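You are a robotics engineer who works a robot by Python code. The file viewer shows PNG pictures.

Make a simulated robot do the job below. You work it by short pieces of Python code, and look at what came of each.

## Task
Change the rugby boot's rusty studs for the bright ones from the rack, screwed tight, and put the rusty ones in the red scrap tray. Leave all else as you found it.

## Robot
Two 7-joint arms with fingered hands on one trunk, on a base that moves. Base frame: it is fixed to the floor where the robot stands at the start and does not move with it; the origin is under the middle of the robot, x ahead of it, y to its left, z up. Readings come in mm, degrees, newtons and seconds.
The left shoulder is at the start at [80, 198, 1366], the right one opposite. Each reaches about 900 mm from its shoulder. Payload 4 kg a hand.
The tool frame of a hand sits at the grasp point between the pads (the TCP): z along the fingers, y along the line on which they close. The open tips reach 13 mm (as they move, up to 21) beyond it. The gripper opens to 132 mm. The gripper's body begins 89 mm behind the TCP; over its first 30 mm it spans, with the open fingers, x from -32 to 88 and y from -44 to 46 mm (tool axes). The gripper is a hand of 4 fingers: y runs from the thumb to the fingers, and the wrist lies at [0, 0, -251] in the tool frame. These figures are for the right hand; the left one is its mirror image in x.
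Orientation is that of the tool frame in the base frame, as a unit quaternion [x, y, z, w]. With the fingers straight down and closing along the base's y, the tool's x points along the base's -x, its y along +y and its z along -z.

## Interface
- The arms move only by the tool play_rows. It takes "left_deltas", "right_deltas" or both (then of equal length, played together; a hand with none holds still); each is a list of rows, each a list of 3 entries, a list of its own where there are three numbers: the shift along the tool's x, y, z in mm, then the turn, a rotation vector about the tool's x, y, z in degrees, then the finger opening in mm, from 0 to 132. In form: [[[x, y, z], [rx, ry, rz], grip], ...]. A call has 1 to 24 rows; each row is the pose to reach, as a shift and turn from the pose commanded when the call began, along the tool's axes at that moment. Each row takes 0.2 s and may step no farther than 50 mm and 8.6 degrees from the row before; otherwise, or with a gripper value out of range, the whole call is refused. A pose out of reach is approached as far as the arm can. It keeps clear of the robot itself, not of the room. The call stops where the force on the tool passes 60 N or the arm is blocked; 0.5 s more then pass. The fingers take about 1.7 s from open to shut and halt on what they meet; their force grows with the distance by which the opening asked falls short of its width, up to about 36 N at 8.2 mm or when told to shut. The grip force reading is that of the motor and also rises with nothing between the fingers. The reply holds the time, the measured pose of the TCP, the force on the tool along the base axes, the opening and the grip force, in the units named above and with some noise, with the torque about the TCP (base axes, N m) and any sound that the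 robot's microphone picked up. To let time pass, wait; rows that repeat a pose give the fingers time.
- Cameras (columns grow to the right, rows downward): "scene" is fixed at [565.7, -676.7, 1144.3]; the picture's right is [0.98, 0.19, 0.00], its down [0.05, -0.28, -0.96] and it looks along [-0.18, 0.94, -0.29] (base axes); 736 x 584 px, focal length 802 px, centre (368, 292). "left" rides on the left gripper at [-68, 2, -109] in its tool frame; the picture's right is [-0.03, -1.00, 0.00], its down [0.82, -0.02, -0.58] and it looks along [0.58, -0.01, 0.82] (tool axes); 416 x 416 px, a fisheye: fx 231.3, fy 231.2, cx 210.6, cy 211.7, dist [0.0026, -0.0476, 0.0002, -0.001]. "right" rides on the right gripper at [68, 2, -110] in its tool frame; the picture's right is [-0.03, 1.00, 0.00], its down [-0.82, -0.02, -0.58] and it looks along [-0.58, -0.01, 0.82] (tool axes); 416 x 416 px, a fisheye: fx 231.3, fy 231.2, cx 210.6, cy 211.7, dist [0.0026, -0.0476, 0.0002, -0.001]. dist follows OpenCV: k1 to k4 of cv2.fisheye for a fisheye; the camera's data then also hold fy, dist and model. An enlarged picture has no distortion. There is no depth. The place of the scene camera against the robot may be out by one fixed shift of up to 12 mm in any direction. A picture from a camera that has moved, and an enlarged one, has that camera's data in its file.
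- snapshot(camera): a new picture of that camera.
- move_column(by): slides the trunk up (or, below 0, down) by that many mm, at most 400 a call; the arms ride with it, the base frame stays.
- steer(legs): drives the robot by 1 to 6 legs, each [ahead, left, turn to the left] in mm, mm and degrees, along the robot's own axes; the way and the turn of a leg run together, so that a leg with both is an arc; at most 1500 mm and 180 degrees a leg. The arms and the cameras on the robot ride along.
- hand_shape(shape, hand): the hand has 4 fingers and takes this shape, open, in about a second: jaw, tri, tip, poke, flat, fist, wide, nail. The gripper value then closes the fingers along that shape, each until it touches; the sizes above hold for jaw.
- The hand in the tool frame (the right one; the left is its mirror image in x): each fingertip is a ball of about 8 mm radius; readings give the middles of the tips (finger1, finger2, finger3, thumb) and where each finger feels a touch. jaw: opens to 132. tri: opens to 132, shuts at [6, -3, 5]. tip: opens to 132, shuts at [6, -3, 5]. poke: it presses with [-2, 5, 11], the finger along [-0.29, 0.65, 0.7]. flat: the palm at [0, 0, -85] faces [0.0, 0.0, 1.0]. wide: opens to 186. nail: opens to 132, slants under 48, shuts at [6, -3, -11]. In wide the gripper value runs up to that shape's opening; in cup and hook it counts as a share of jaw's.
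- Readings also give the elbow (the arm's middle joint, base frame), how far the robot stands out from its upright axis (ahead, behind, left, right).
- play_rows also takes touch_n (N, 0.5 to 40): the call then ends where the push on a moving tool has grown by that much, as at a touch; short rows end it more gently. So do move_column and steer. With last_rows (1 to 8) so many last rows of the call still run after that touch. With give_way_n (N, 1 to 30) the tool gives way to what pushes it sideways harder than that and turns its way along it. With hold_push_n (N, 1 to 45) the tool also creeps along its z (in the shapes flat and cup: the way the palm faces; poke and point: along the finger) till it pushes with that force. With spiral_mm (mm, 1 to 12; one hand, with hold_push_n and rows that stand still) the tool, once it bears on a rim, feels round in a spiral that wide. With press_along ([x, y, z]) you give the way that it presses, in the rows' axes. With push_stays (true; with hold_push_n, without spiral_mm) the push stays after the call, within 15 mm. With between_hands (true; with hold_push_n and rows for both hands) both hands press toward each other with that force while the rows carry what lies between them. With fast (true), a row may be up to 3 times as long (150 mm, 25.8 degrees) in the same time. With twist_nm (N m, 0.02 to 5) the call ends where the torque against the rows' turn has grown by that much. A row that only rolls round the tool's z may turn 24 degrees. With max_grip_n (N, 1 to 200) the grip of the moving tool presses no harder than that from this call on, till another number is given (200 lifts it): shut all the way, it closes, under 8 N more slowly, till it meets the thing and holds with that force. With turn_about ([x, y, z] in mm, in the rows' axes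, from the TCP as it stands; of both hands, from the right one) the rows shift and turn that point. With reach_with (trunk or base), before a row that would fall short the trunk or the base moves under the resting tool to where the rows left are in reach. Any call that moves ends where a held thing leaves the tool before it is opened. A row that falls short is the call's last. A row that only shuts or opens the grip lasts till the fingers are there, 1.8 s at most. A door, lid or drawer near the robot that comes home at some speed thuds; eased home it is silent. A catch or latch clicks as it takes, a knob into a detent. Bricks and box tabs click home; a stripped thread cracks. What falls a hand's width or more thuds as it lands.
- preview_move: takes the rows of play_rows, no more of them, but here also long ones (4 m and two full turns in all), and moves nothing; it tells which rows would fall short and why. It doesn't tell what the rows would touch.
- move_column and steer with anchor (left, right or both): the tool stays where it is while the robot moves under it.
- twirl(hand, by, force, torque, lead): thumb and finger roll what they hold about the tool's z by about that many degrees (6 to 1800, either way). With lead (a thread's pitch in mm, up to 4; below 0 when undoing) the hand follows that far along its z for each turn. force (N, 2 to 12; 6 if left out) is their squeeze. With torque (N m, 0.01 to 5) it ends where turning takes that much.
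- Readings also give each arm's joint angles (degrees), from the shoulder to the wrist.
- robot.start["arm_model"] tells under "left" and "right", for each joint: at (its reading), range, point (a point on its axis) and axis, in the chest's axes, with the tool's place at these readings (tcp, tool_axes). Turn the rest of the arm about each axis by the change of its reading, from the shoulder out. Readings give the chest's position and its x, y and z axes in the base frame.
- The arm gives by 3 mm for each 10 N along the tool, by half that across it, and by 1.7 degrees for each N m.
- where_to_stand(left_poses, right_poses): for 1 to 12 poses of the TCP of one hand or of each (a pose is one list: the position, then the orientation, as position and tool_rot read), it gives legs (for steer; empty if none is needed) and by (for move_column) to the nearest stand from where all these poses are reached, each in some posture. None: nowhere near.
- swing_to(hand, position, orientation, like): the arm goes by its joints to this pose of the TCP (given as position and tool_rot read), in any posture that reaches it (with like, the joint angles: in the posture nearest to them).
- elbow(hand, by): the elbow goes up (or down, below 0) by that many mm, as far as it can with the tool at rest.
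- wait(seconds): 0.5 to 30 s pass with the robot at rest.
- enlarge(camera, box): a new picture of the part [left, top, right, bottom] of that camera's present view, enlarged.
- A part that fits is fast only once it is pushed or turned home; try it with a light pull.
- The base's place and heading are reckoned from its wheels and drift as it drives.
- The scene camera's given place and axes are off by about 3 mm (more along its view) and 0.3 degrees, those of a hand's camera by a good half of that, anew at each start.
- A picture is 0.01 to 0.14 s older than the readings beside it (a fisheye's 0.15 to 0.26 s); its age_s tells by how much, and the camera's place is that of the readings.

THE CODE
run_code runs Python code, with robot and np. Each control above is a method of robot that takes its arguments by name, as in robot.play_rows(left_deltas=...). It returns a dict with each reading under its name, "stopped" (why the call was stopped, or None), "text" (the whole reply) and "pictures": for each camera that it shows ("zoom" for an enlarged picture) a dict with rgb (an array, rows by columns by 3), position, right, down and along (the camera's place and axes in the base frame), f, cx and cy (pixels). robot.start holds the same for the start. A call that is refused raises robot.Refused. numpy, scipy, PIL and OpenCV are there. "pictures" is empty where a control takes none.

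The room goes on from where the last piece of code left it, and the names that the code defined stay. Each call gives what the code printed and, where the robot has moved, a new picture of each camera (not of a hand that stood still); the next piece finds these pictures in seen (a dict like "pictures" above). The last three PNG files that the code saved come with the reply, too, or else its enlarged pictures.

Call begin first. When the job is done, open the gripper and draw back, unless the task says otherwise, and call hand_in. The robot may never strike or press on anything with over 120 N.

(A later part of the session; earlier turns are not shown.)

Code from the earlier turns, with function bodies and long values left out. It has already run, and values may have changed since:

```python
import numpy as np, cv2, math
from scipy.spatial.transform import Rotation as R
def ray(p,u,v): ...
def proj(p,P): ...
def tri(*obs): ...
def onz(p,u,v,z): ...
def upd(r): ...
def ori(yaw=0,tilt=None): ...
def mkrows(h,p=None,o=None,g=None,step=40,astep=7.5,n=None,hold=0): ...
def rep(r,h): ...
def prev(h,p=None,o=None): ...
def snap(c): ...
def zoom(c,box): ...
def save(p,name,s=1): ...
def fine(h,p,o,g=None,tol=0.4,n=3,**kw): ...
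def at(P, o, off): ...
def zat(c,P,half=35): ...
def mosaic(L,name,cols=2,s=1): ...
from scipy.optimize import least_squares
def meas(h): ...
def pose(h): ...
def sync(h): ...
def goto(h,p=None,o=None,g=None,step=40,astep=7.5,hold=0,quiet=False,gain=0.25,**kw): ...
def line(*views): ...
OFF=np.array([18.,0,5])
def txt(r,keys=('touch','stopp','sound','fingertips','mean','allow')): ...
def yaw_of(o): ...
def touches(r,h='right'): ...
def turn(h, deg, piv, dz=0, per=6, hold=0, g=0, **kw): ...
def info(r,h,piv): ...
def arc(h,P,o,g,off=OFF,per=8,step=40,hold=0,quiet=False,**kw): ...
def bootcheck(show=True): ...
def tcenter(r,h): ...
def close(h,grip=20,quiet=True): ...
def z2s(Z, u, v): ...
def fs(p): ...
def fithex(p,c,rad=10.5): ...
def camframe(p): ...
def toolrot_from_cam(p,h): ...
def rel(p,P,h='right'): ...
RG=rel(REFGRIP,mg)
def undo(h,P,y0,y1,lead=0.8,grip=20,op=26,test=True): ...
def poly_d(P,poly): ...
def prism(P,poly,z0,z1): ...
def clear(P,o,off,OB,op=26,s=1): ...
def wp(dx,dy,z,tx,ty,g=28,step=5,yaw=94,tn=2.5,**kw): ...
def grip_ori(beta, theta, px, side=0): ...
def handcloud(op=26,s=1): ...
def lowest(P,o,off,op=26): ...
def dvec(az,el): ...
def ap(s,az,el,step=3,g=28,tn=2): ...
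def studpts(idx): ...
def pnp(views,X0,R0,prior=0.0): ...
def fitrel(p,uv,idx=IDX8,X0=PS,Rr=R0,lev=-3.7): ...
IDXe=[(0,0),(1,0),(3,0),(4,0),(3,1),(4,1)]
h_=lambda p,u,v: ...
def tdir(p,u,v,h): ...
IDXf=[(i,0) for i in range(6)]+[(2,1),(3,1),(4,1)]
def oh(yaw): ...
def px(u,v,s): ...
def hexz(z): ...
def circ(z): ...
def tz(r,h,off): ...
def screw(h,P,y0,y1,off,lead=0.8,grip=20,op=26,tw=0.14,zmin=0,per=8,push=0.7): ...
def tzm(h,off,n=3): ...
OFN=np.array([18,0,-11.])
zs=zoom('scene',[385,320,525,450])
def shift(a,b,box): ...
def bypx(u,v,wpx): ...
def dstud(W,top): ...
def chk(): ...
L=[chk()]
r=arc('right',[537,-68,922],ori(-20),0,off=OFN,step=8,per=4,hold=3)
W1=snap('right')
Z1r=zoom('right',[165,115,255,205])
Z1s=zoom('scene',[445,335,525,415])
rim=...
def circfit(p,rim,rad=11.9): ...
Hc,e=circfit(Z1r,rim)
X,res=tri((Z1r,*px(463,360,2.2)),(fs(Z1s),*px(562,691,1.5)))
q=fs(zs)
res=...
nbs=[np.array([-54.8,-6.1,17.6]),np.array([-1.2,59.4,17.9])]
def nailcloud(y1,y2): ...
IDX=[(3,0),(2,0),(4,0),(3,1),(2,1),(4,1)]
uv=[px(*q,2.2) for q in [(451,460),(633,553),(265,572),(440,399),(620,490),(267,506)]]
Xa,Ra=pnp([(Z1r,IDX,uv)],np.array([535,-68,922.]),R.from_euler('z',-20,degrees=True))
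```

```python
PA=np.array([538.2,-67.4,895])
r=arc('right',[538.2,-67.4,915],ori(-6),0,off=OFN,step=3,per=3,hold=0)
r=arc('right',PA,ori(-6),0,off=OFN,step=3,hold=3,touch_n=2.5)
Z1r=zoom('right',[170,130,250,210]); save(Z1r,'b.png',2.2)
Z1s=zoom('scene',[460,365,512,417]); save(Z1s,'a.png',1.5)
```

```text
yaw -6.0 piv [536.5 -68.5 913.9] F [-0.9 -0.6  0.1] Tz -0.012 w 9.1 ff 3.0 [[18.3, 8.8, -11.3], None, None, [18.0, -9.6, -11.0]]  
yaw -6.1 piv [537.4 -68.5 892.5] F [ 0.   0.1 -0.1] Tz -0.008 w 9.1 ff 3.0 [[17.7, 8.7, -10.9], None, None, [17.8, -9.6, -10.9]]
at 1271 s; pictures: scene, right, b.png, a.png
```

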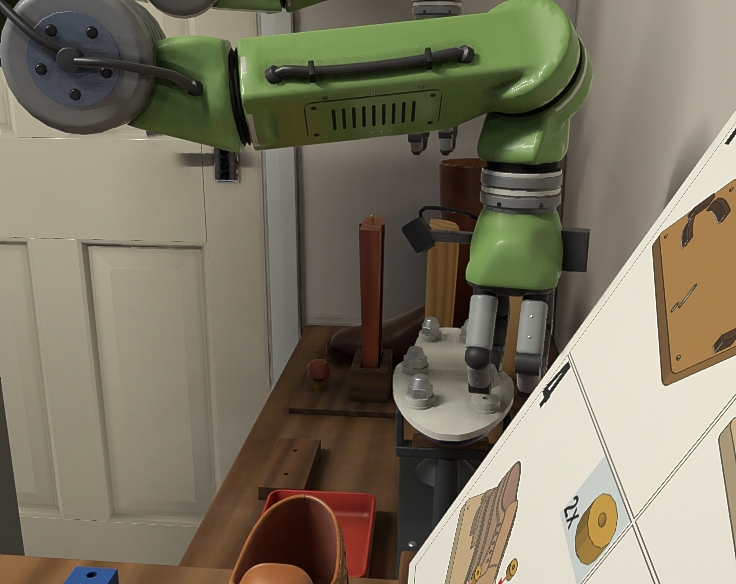

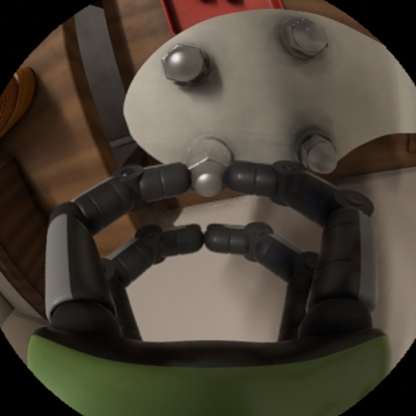

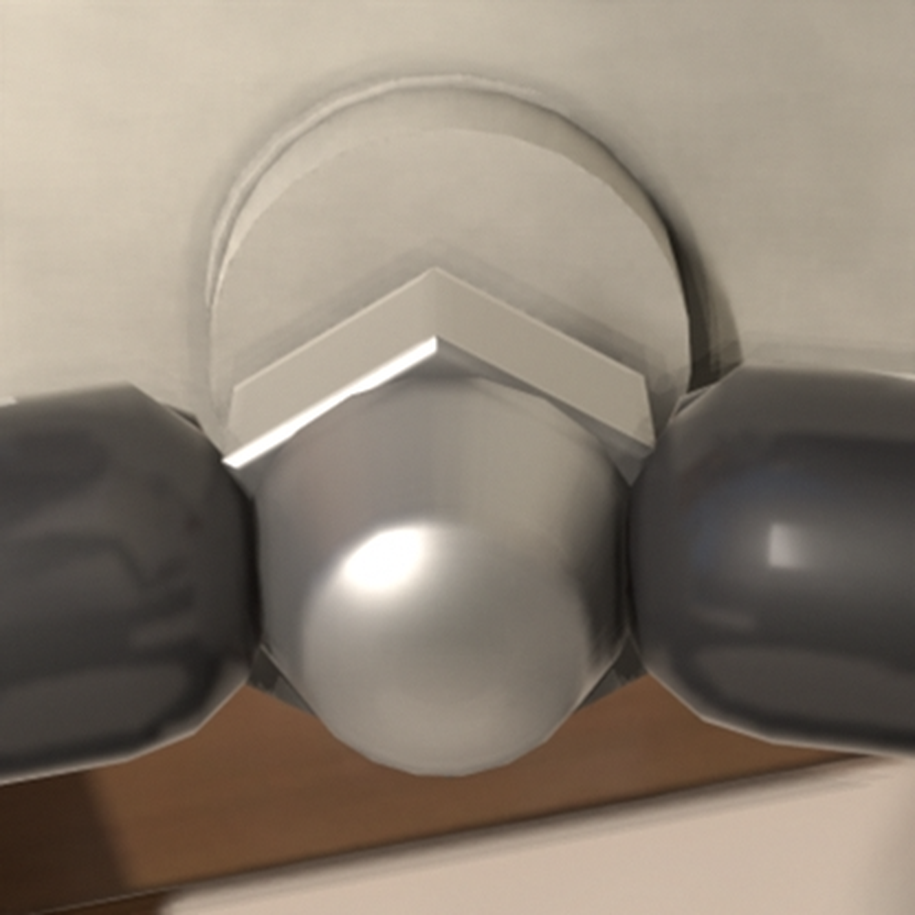

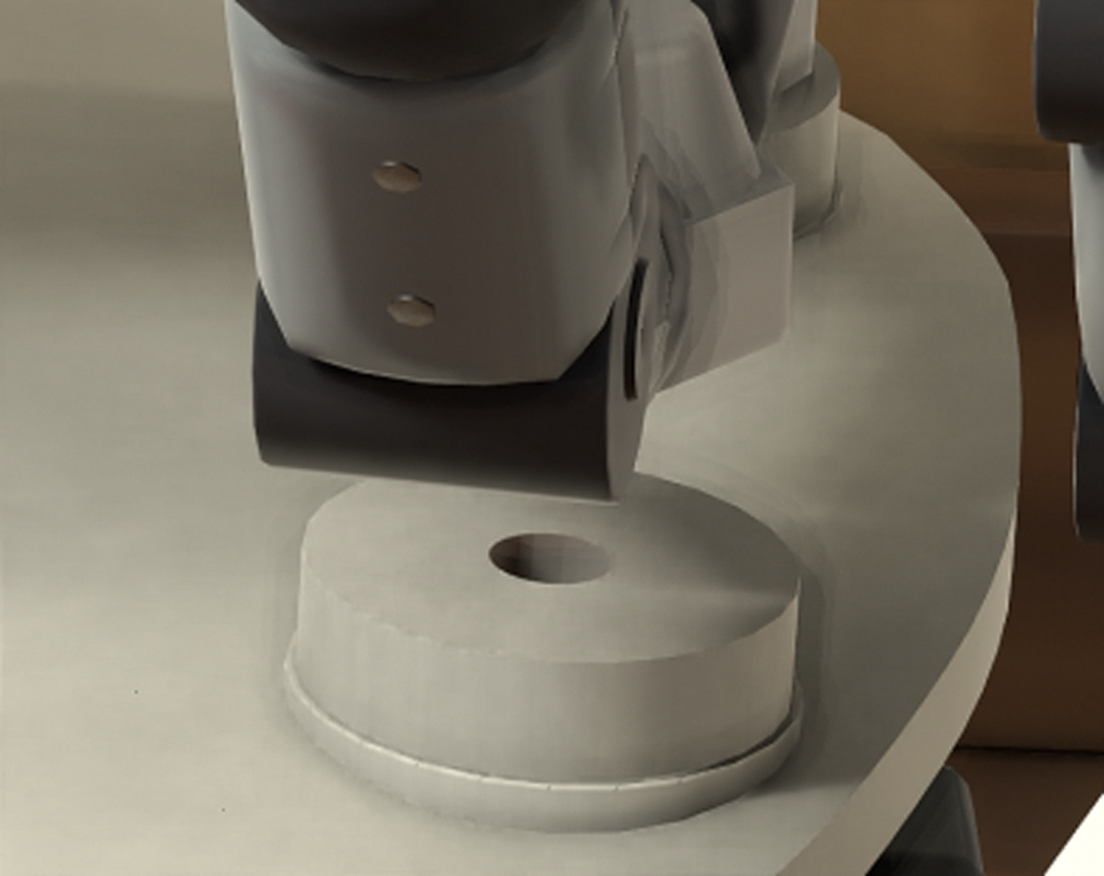

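```python
rim=[px(*q,2.2) for q in [(211,350),(220,280),(250,215),(300,168),(360,138),(430,128),(500,131),(560,150),(620,195),(665,255),(688,320),(690,370)]]
Hc,e=circfit(Z1r,rim); print('boss',Hc,e)
IDX=[(3,0),(2,0),(4,0),(3,1),(2,1),(4,1)]
uv=[px(*q,2.2) for q in [(437,339),(654,449),(222,461),(436,267),(644,376),(234,388)]]
Xa,Ra=pnp([(Z1r,IDX,uv)],np.array([537,-68,893.]),R.from_euler('z',-6,degrees=True))
tip=Xa+Ra.apply([0,0,-11.7]); print('tip',tip,tip-Hc,'dome top px',(proj(Z1r,Xa+Ra.apply([0,0,9.2]))+.5)*2.2)
q=fs(Z1s); Hs_=onz(q,*px(550,558,1.5),871.4); print('hole scene',Hs_)
cb=Xa+Ra.apply(studpts([(0,1)])[0]); print('corner0 bottom px if boss frame', (proj(q,cb-Hc+Hs_)+.5)*1.5)
```

```text
boss [537.1 -69.5 874. ] 0.19253727917344143
hex top centre [538.2 -69.8 893.6] axis [0.028, 0.01, 1.0] az 19.1 tilt 1.7 rms 0.4
tip [537.8 -69.9 881.9] [ 0.7 -0.4  8. ] dome top px [444.2 676.7]
hole scene [536.6 -69.  871.4]
corner0 bottom px if boss frame [795.9 361.3]
at 1271 s; pictures: none, as the robot has not moved
```

```python
print(pose('right')[0]+pose('right')[1].apply(OFN))
PA=np.array([537.8,-67.1,888.5])
r=arc('right',PA,ori(-6),0,off=OFN,step=1.5,hold=2)
Za=zoom('right',[170,130,250,210])
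for z in np.arange(887.5,882.4,-0.6):
    PA[2]=z
    r=arc('right',PA,ori(-6),0,off=OFN,step=1,hold=3)
    if r['right_mean force'][2]>0.7: break
print(PA)
Z1r=zoom('right',[170,130,250,210]); mosaic([Za,Z1r],'b.png',s=1.7)
Z1s=zoom('scene',[460,365,512,417]); save(Z1s,'a.png',1.5)
```

```text
[538.2 -67.4 895. ]
yaw -6.1 piv [537.8 -68.7 885.9] F [-0.1  0.2 -0.3] Tz -0.017 w 9.1 ff 3.5 [[17.9, 8.5, -11.0], None, None, [18.2, -10.1, -11.0]]  
yaw -6.1 piv [537.8 -67.2 885.9] F [-0.1 -0.1 -0.5] Tz -0.002 w 9.1 ff 2.8 [[17.7, 8.9, -10.7], None, None, [18.1, -10.3, -10.6]]  
yaw -6.1 piv [537.3 -69.3 884.8] F [-0.1 -0.3 -0.2] Tz 0.004 w 9.1 ff 2.7 [[18.5, 7.5, -10.9], None, None, [17.3, -9.6, -10.6]]  
yaw -6.1 piv [537.3 -69.3 884.7] F [-0.  -0.2 -0.6] Tz -0.013 w 9.1 ff 2.9 [[17.7, 7.8, -11.4], None, None, [18.2, -10.5, -11.9]]  
yaw -6.1 piv [538.3 -67.7 883.3] F [-0.2 -0.7 -0.6] Tz 0.046 w 9.1 ff 2.8 [[18.2, 8.5, -9.4], None, None, [17.8, -10.0, -10.2]]  
yaw -6.1 piv [538.4 -67.7 883.3] F [-0.1 -1.4 -0.8] Tz -0.026 w 9.1 ff 3.0 [[18.4, 6.9, -10.1], None, None, [17.9, -10.3, -10.0]]  
yaw -6.0 piv [537.6 -66.3 882.4] F [-0.3 -2.6  0.7] Tz 0.013 w 8.8 ff 6.4 [[17.8, 8.5, -11.4], None, None, [17.6, -11.4, -10.9]]  
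yaw -6.1 piv [537.2 -66.5 882.1] F [ 1.5 -2.2  1.2] Tz -0.026 w 8.7 ff 5.4 [[17.4, 7.9, -10.4], None, None, [17.8, -9.8, -11.0]]  
[537.8 -67.1 883.9]
at 1279 s; pictures: scene, right, b.png, a.png
```

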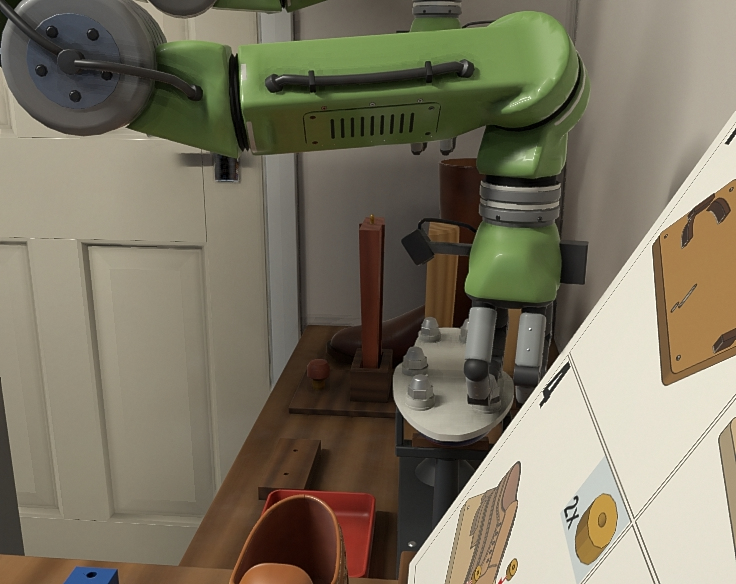

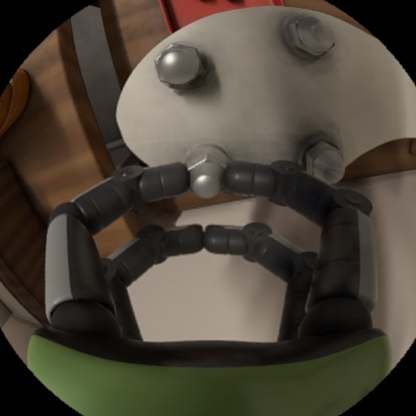

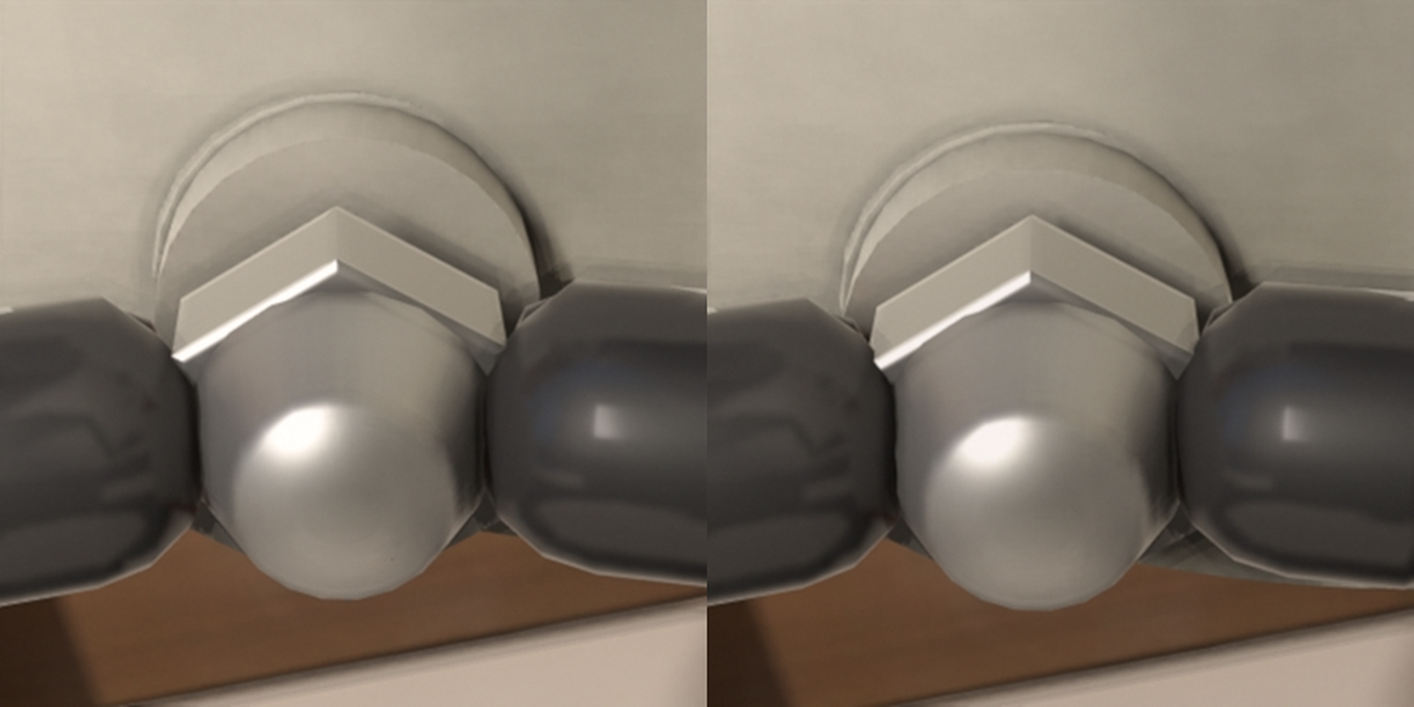

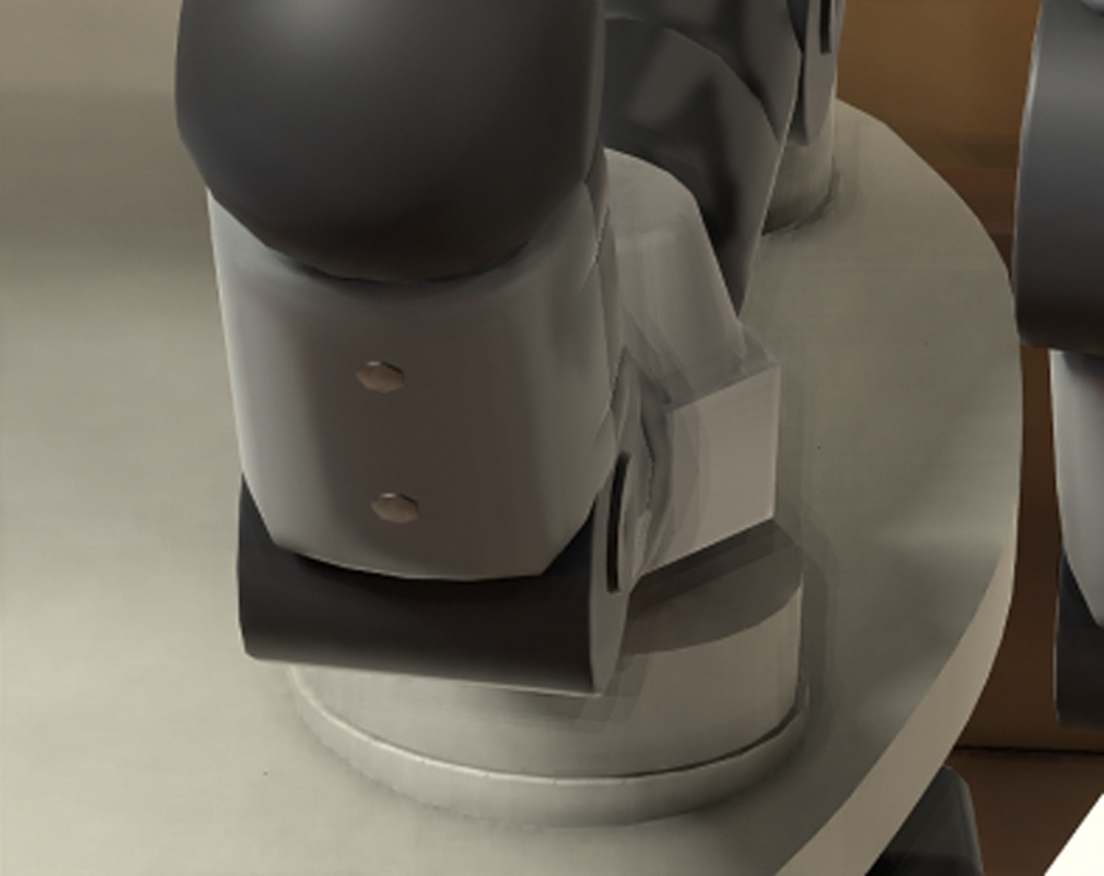

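```python
PA=PA+[0.3,-0.7,-0.1]
r=arc('right',PA,ori(-6),0,off=OFN,step=1,hold=3)
L=[]
for y in (-16,-26,-36,-46,-56):
    r=arc('right',PA,ori(y),0,off=OFN,per=3.4,hold=3,twist_nm=0.15)
    F=np.array(r.get('right_mean force',r['right_ft_force']))
    L.append(zoom('right',[170,130,250,210]))
    if r['stopped'] or np.linalg.norm(F)>5: break
    PA[:2]+=np.clip(0.15*F[:2],-0.4,0.4)
    PA[2]+=np.clip(0.2*(F[2]-1.8),-0.3,0.3)
print(PA)
mosaic(L,'b.png',cols=3,s=1.1)
Z1s=zoom('scene',[460,365,512,417]); save(Z1s,'a.png',1.5)
```

```text
yaw -6.1 piv [537.  -67.1 882.6] F [ 0.4 -0.3  2. ] Tz -0.014 w 8.9 ff 2.6 [[17.6, 7.7, -11.5], None, None, [18.1, -11.4, -10.9]]  
yaw -16.0 piv [538.1 -66.7 882.2] F [-0.3 -1.2  2.4] Tz 0.017 w 8.6 ff 6.1 [[18.1, 8.7, -11.4], None, None, [17.2, -9.8, -10.6]]  
yaw -26.0 piv [538.3 -66.8 882.8] F [-0.1 -0.7  1.6] Tz -0.002 w 9.3 ff 2.9 [[17.8, 7.8, -10.4], None, None, [18.3, -10.6, -11.0]]  
yaw -35.9 piv [536.8 -68.1 883.2] F [ 0.8 -0.4  1.4] Tz 0.063 w 9.3 ff 2.6 [[18.7, 7.4, -11.3], None, None, [17.8, -10.8, -10.4]]  
yaw -45.9 piv [537.1 -67.3 882.9] F [ 0.7 -0.7  0.2] Tz 0.000 w 8.7 ff 2.8 [[18.0, 7.5, -10.9], None, None, [19.4, -9.7, -10.8]]  
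yaw -55.8 piv [537.1 -68.6 882.4] F [ 1.  -0.7  1. ] Tz 0.028 w 8.7 ff 3.0 [[18.0, 9.0, -10.6], None, None, [19.1, -9.8, -10.9]]  
[538.4 -68.4 883.3]
at 1289 s; pictures: scene, right, b.png, a.png
```

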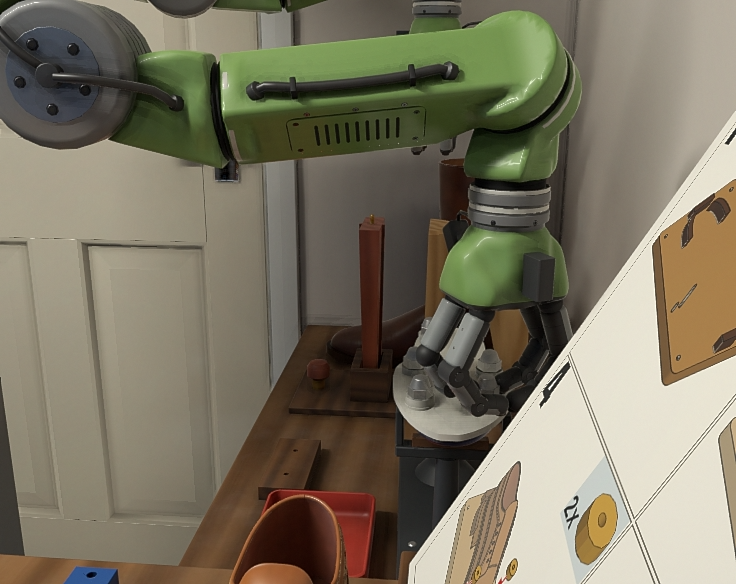

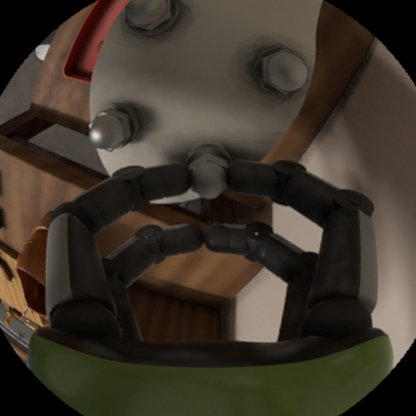

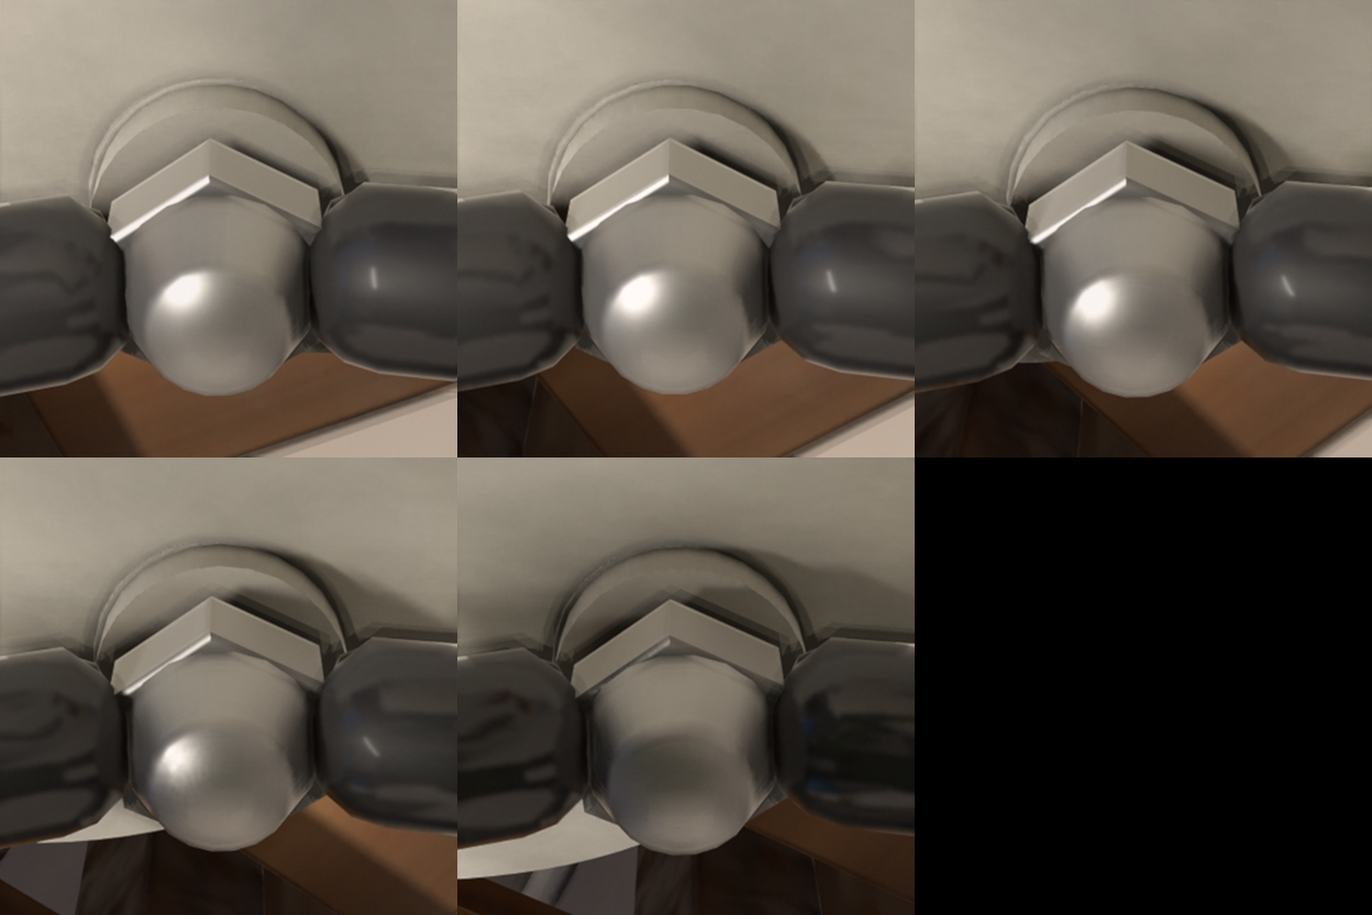

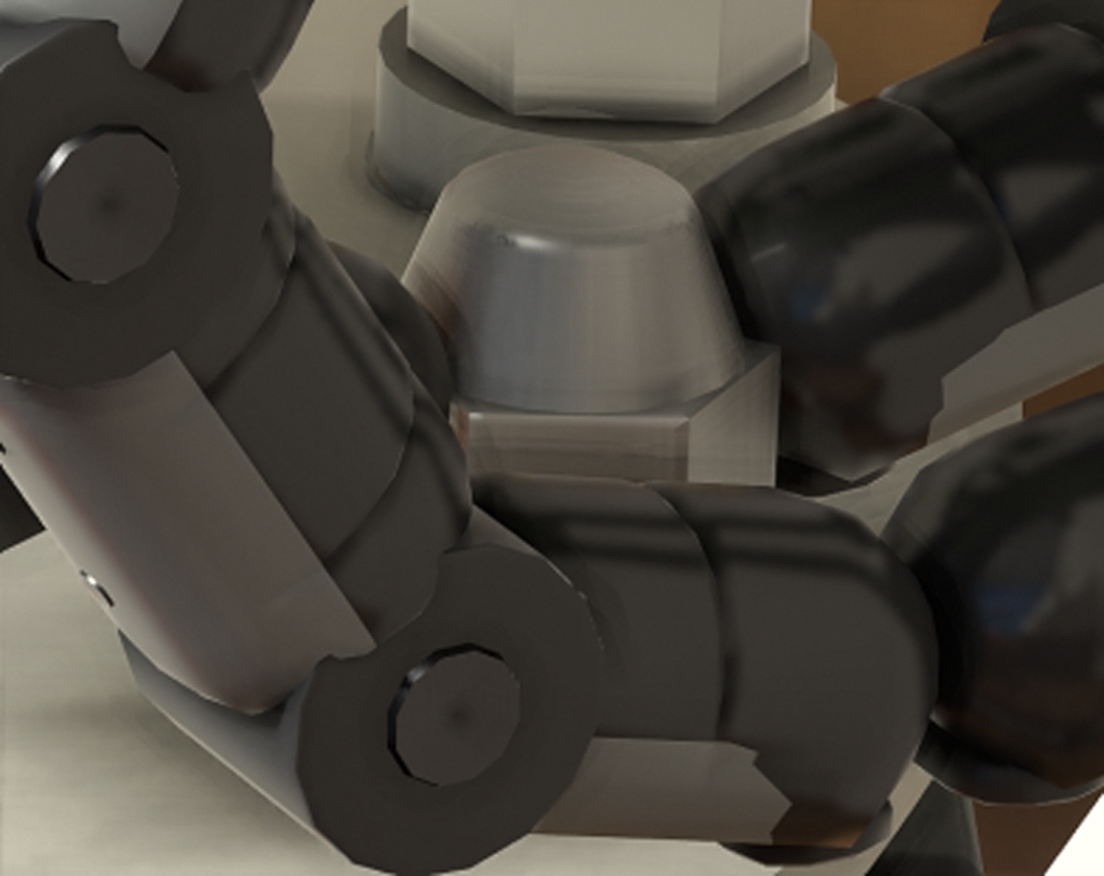

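```python
r=arc('right',PA,ori(-62),0,off=OFN,per=3,hold=3,twist_nm=0.15)
L=[zoom('right',[170,130,250,210])]; S_=[zoom('scene',[460,365,512,417])]
for dz in (0.8,1.5,2.2,2.8):
    r=arc('right',PA+[0,0,dz],None,0,off=OFN,step=1,hold=4)
    if r['right_mean force'][2]<-1.4: break
L.append(zoom('right',[170,130,250,210])); S_.append(zoom('scene',[460,365,512,417]))
mosaic(L,'b.png',s=1.6); mosaic(S_,'a.png')
```

```text
yaw -61.8 piv [537.6 -68.6 881.8] F [-0.   0.1  1.8] Tz 0.020 w 8.8 ff 3.0 [[18.3, 9.4, -10.6], None, None, [19.2, -10.1, -11.2]]  
yaw -61.8 piv [537.7 -68.8 882.3] F [-0.1  1.2  0.7] Tz 0.009 w 8.7 ff 2.9 [[18.4, 9.0, -11.3], None, None, [19.2, -9.5, -10.6]]  
yaw -61.8 piv [537.7 -68.2 883.2] F [-0.5  1.5 -0.3] Tz 0.024 w 8.7 ff 2.8 [[18.8, 8.7, -10.5], None, None, [18.8, -10.2, -10.8]]  
yaw -61.8 piv [536.6 -68.7 884.1] F [ 0.8  2.3 -1.7] Tz 0.012 w 7.2 ff 6.1 [[17.1, 8.9, -9.8], None, None, [18.9, -9.0, -9.8]]
at 1296 s; pictures: scene, right, b.png, a.png
```

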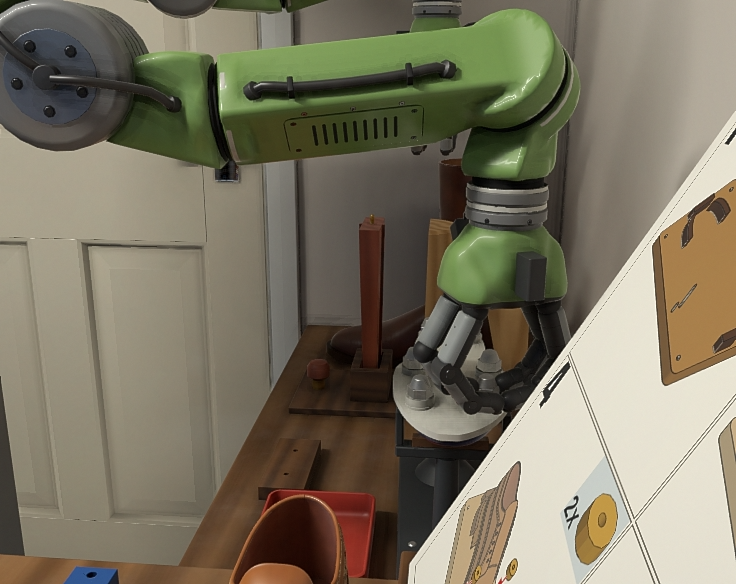

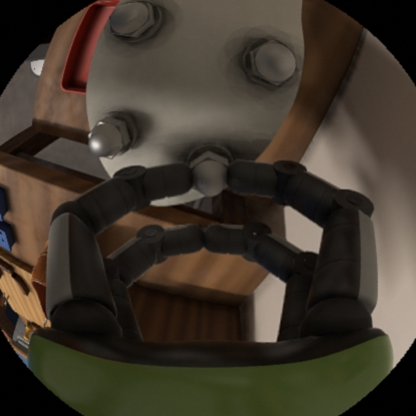

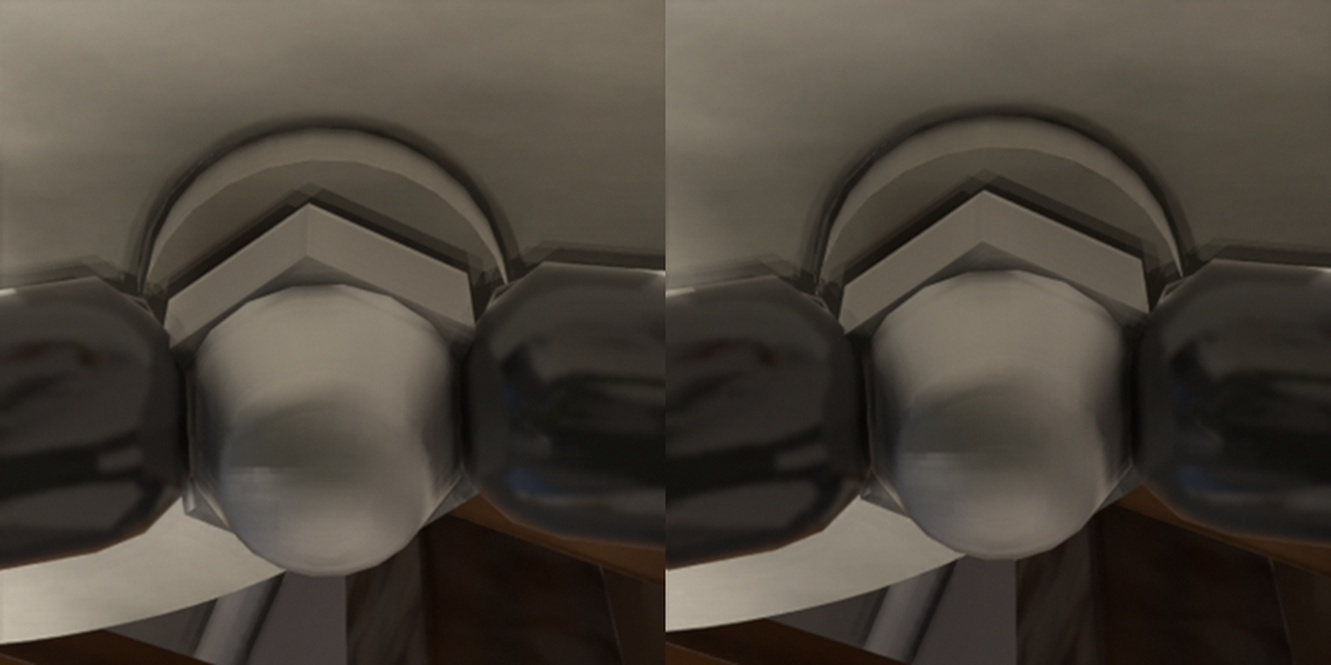

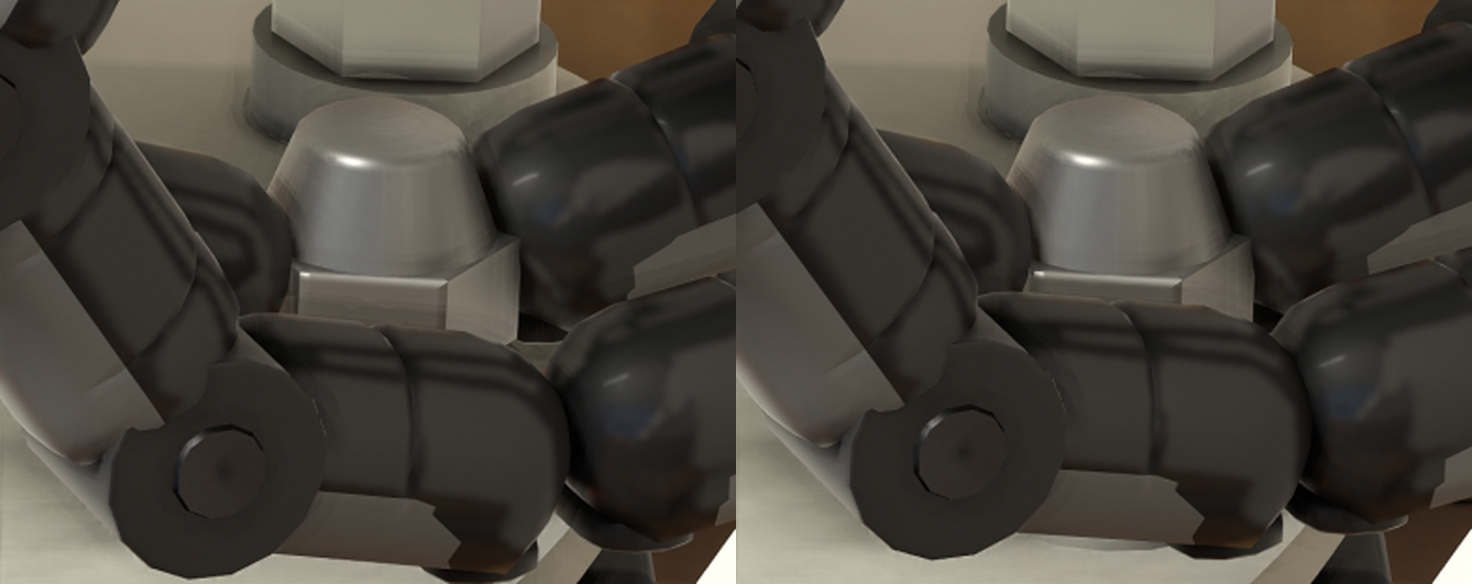

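```python
r=arc('right',PA+[0,0.4,1.2],None,0,off=OFN,step=1,hold=2)
r=arc('right',None,None,23,off=OFN,hold=3)
r=arc('right',PA+[0,0,20],None,23,off=OFN,step=3,hold=0,touch_n=4)
r=arc('right',PA+[0,0,65],ori(-35),23,off=OFN,step=8,hold=1)
Z1s=zoom('scene',[460,365,512,417]); save(Z1s,'a.png',1.5)
r=upd(robot.hand_shape(shape='tip',hand='right'))
r=arc('right',None,None,26,hold=3,max_grip_n=20)
Z1r=zoom('right',[175,110,245,180]); save(Z1r,'b.png',2.2)
```

```text
yaw -61.8 piv [538.6 -68.3 883.9] F [-0.3  0.8  0.9] Tz 0.031 w 8.7 ff 3.1 [[18.2, 8.0, -10.1], None, None, [18.1, -9.4, -9.8]]  
yaw -61.8 piv [538.7 -68.4 883.6] F [-0.1  0.2  0.5] Tz -0.029 w 22.8 ff 0.1 None  
yaw -61.8 piv [537.9 -68.8 902. ] F [ 0.7 -0.1 -0.9] Tz 0.010 w 22.8 ff 0.1 None  
yaw -35.0 piv [537.7 -69.3 947.6] F [-1.2  0.2  0. ] Tz -0.029 w 22.8 ff 0.1 None  
yaw -35.2 piv [537.8 -69.3 931.3] F [ 0.1  0.  -0.1] Tz -0.009 w 26.6 ff 0.1 None
at 1306 s; pictures: scene, right, a.png, b.png
```

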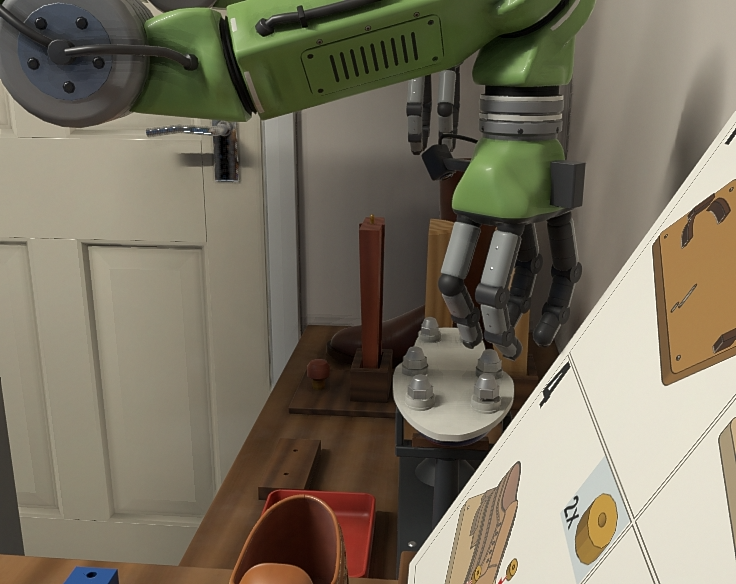

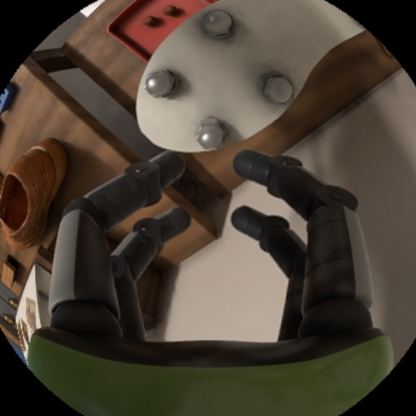

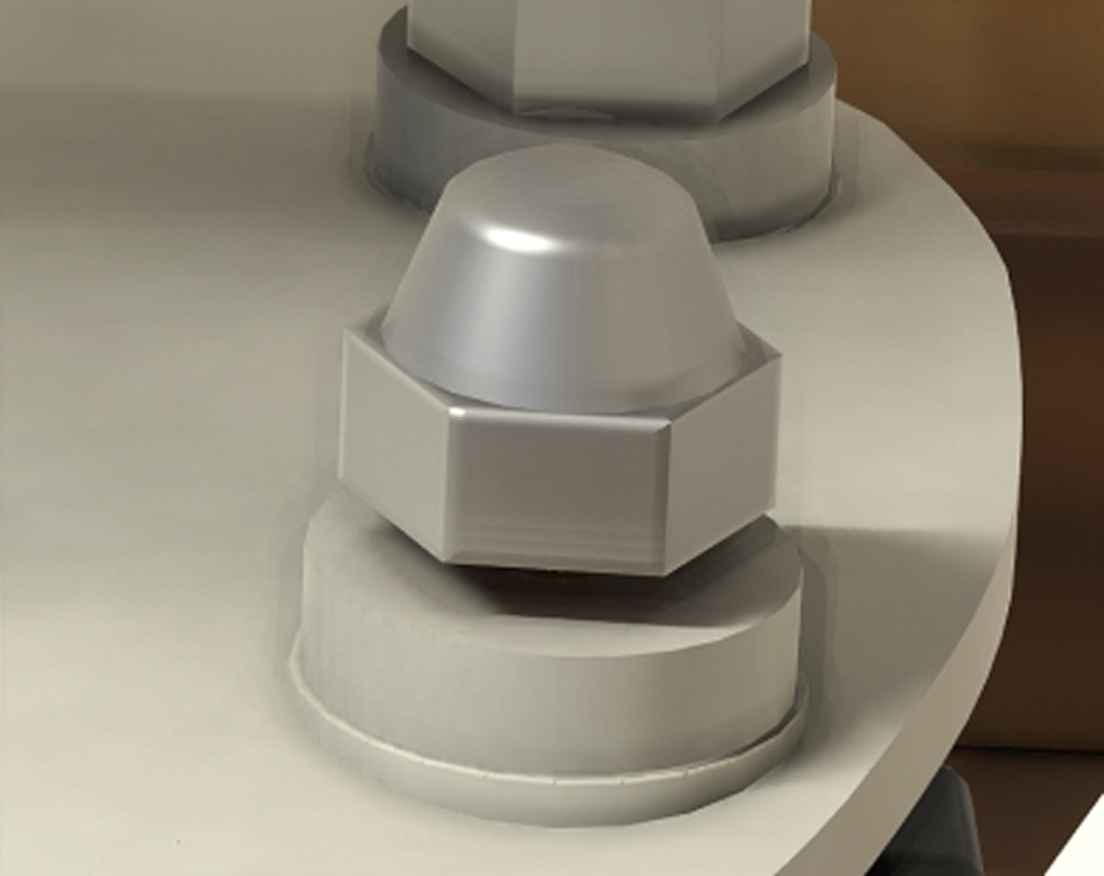

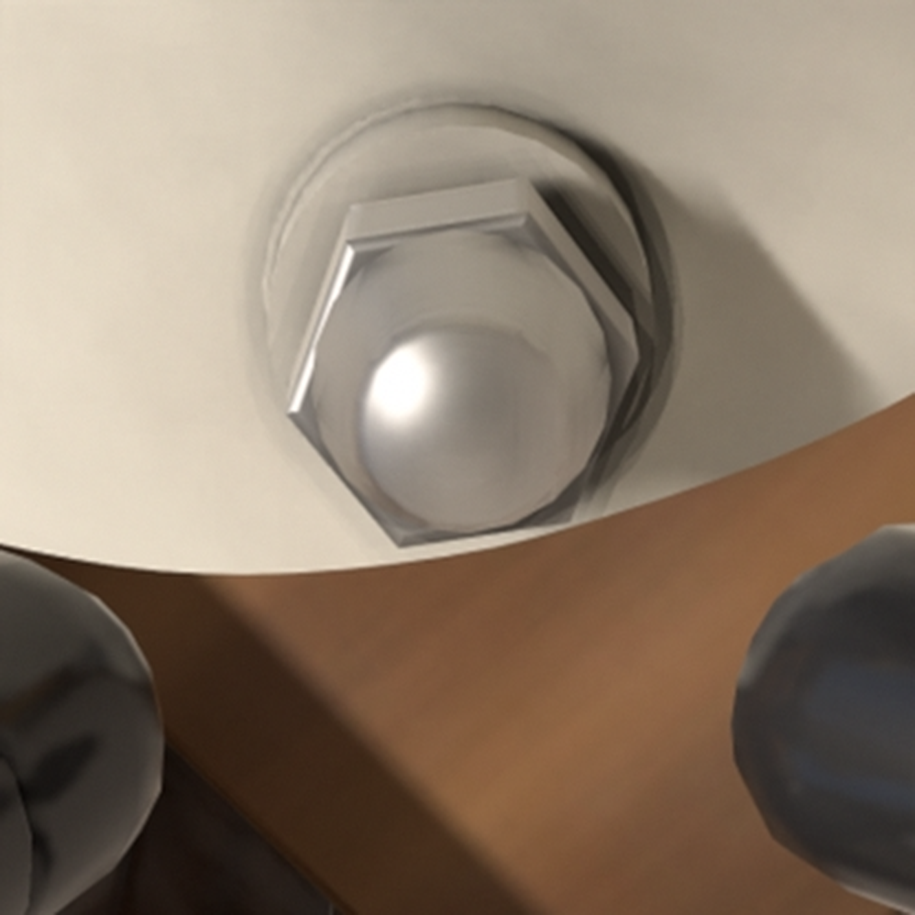

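```python
c=[px(*q,2.2) for q in [(348,241),(526,214),(639,352),(574,522),(398,548),(287,414)]]
m,a=fithex(Z1r,c); d=rel(Z1r,m,'right')-RG; dw=ori(-35).apply(d); P0=pose('right')[0]+pose('right')[1].apply(OFF); print(d,P0+dw)
ya=(a+30)%60-30
PA=np.r_[(P0+dw)[:2],900]
r=arc('right',PA,ori(ya),26,step=8,hold=1)
PA[2]=882.4
r=arc('right',PA,ori(ya),26,step=3,hold=2,touch_n=3)
Z1r=zoom('right',[175,125,245,195]); save(Z1r,'b.png',2.2)
Z1s=zoom('scene',[460,365,512,417]); save(Z1s,'a.png',1)
```

```text
hex centre [538.  -69.  884.4] corner angle 2.7 radii [10.4 10.3 10.5 10.7 10.6 10.5]
[ 2.4  0.4 49.1] [536.5 -66.9 883. ]
yaw 2.7 piv [534.5 -67.5 898.9] F [-1.  -0.8 -1. ] Tz -0.024 w 25.9 ff 0.1 None  
yaw 2.7 piv [535.2 -67.3 880.3] F [ 0.   0.  -0.2] Tz -0.040 w 25.9 ff 0.0 None
at 1309 s; pictures: scene, right, b.png, a.png
```

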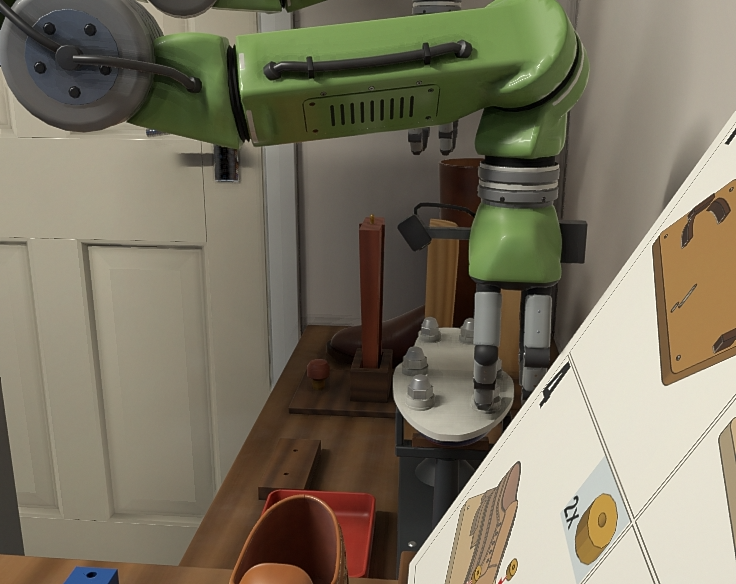

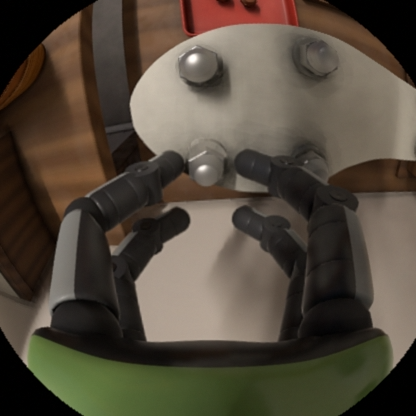

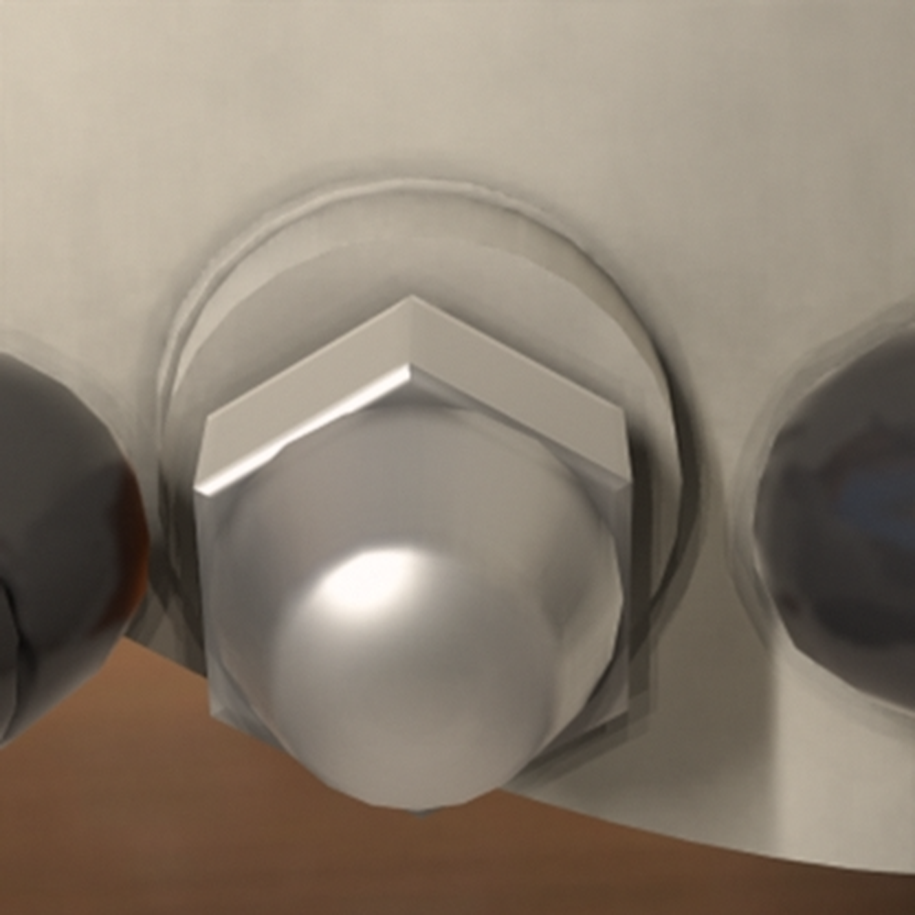

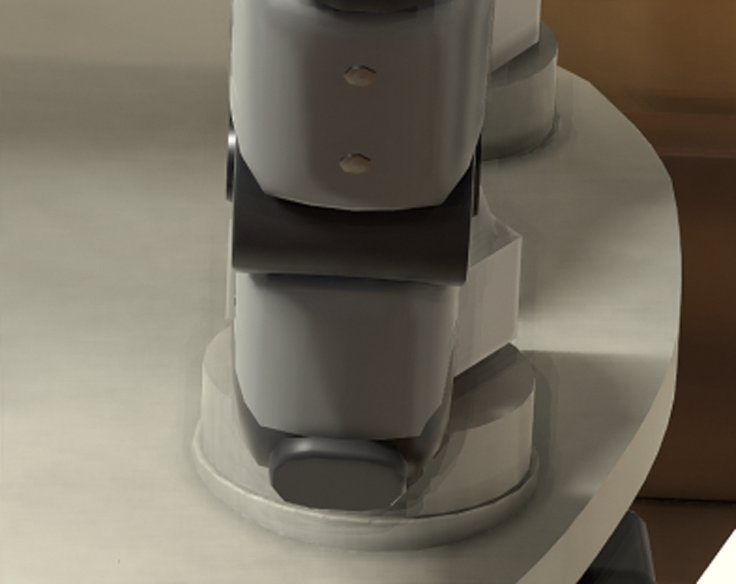

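```python
c=[px(*q,2.2) for q in [(411,365),(632,481),(630,714),(423,817),(211,715),(194,488)]]
m,a=fithex(Z1r,c); d=rel(Z1r,m,'right')-RG; dw=ori(ya).apply(d); print(d,dw)
PA=PA+np.r_[0.85*dw[:2],0.3]; print(PA)
NA=50
r,ok=screw('right',PA,3,-60,OFF,zmin=879.9); NA+=63*ok
L=[zoom('right',[175,125,245,195])]
if ok:
    r,ok=screw('right',PA,0,-60,OFF,zmin=879.9); NA+=60*ok
L.append(zoom('right',[175,125,245,195])); mosaic(L,'b.png',s=1.6)
Z1s=zoom('scene',[460,365,512,417]); save(Z1s,'a.png',1); print(PA,NA)
```

```text
hex centre [536.6 -69.1 884. ] corner angle 2.0 radii [10.4 10.5 10.7 10.4 10.5 10.5]
[-0.1 -1.6 -1.6] [ 0.1 -1.5  1.6]
[536.6 -68.2 882.7]
   closed F [-0.1 -0.3  0. ] c [534.9 -68.3 881.2] | yaw -60.0 piv [536.1 -68.4 881.9] F [ 0.1  1.4 -0.2] Tz 0.024 w 10.1 ff 20.2 [[18.8, 8.3, 4.6], None, None, [18.2, -9.5, 4.7]]  
   closed F [-0.2  0.   0.1] c [535.2 -68.9 882.2] | yaw -60.2 piv [536.3 -68.2 881. ] F [ 1.8  0.4 -0.1] Tz 0.021 w 9.3 ff 19.9 [[17.9, 9.1, 4.4], None, None, [18.1, -8.8, 3.9]]  
[536.6 -68.2 882.4] 173
at 1324 s; pictures: scene, right, b.png, a.png
```

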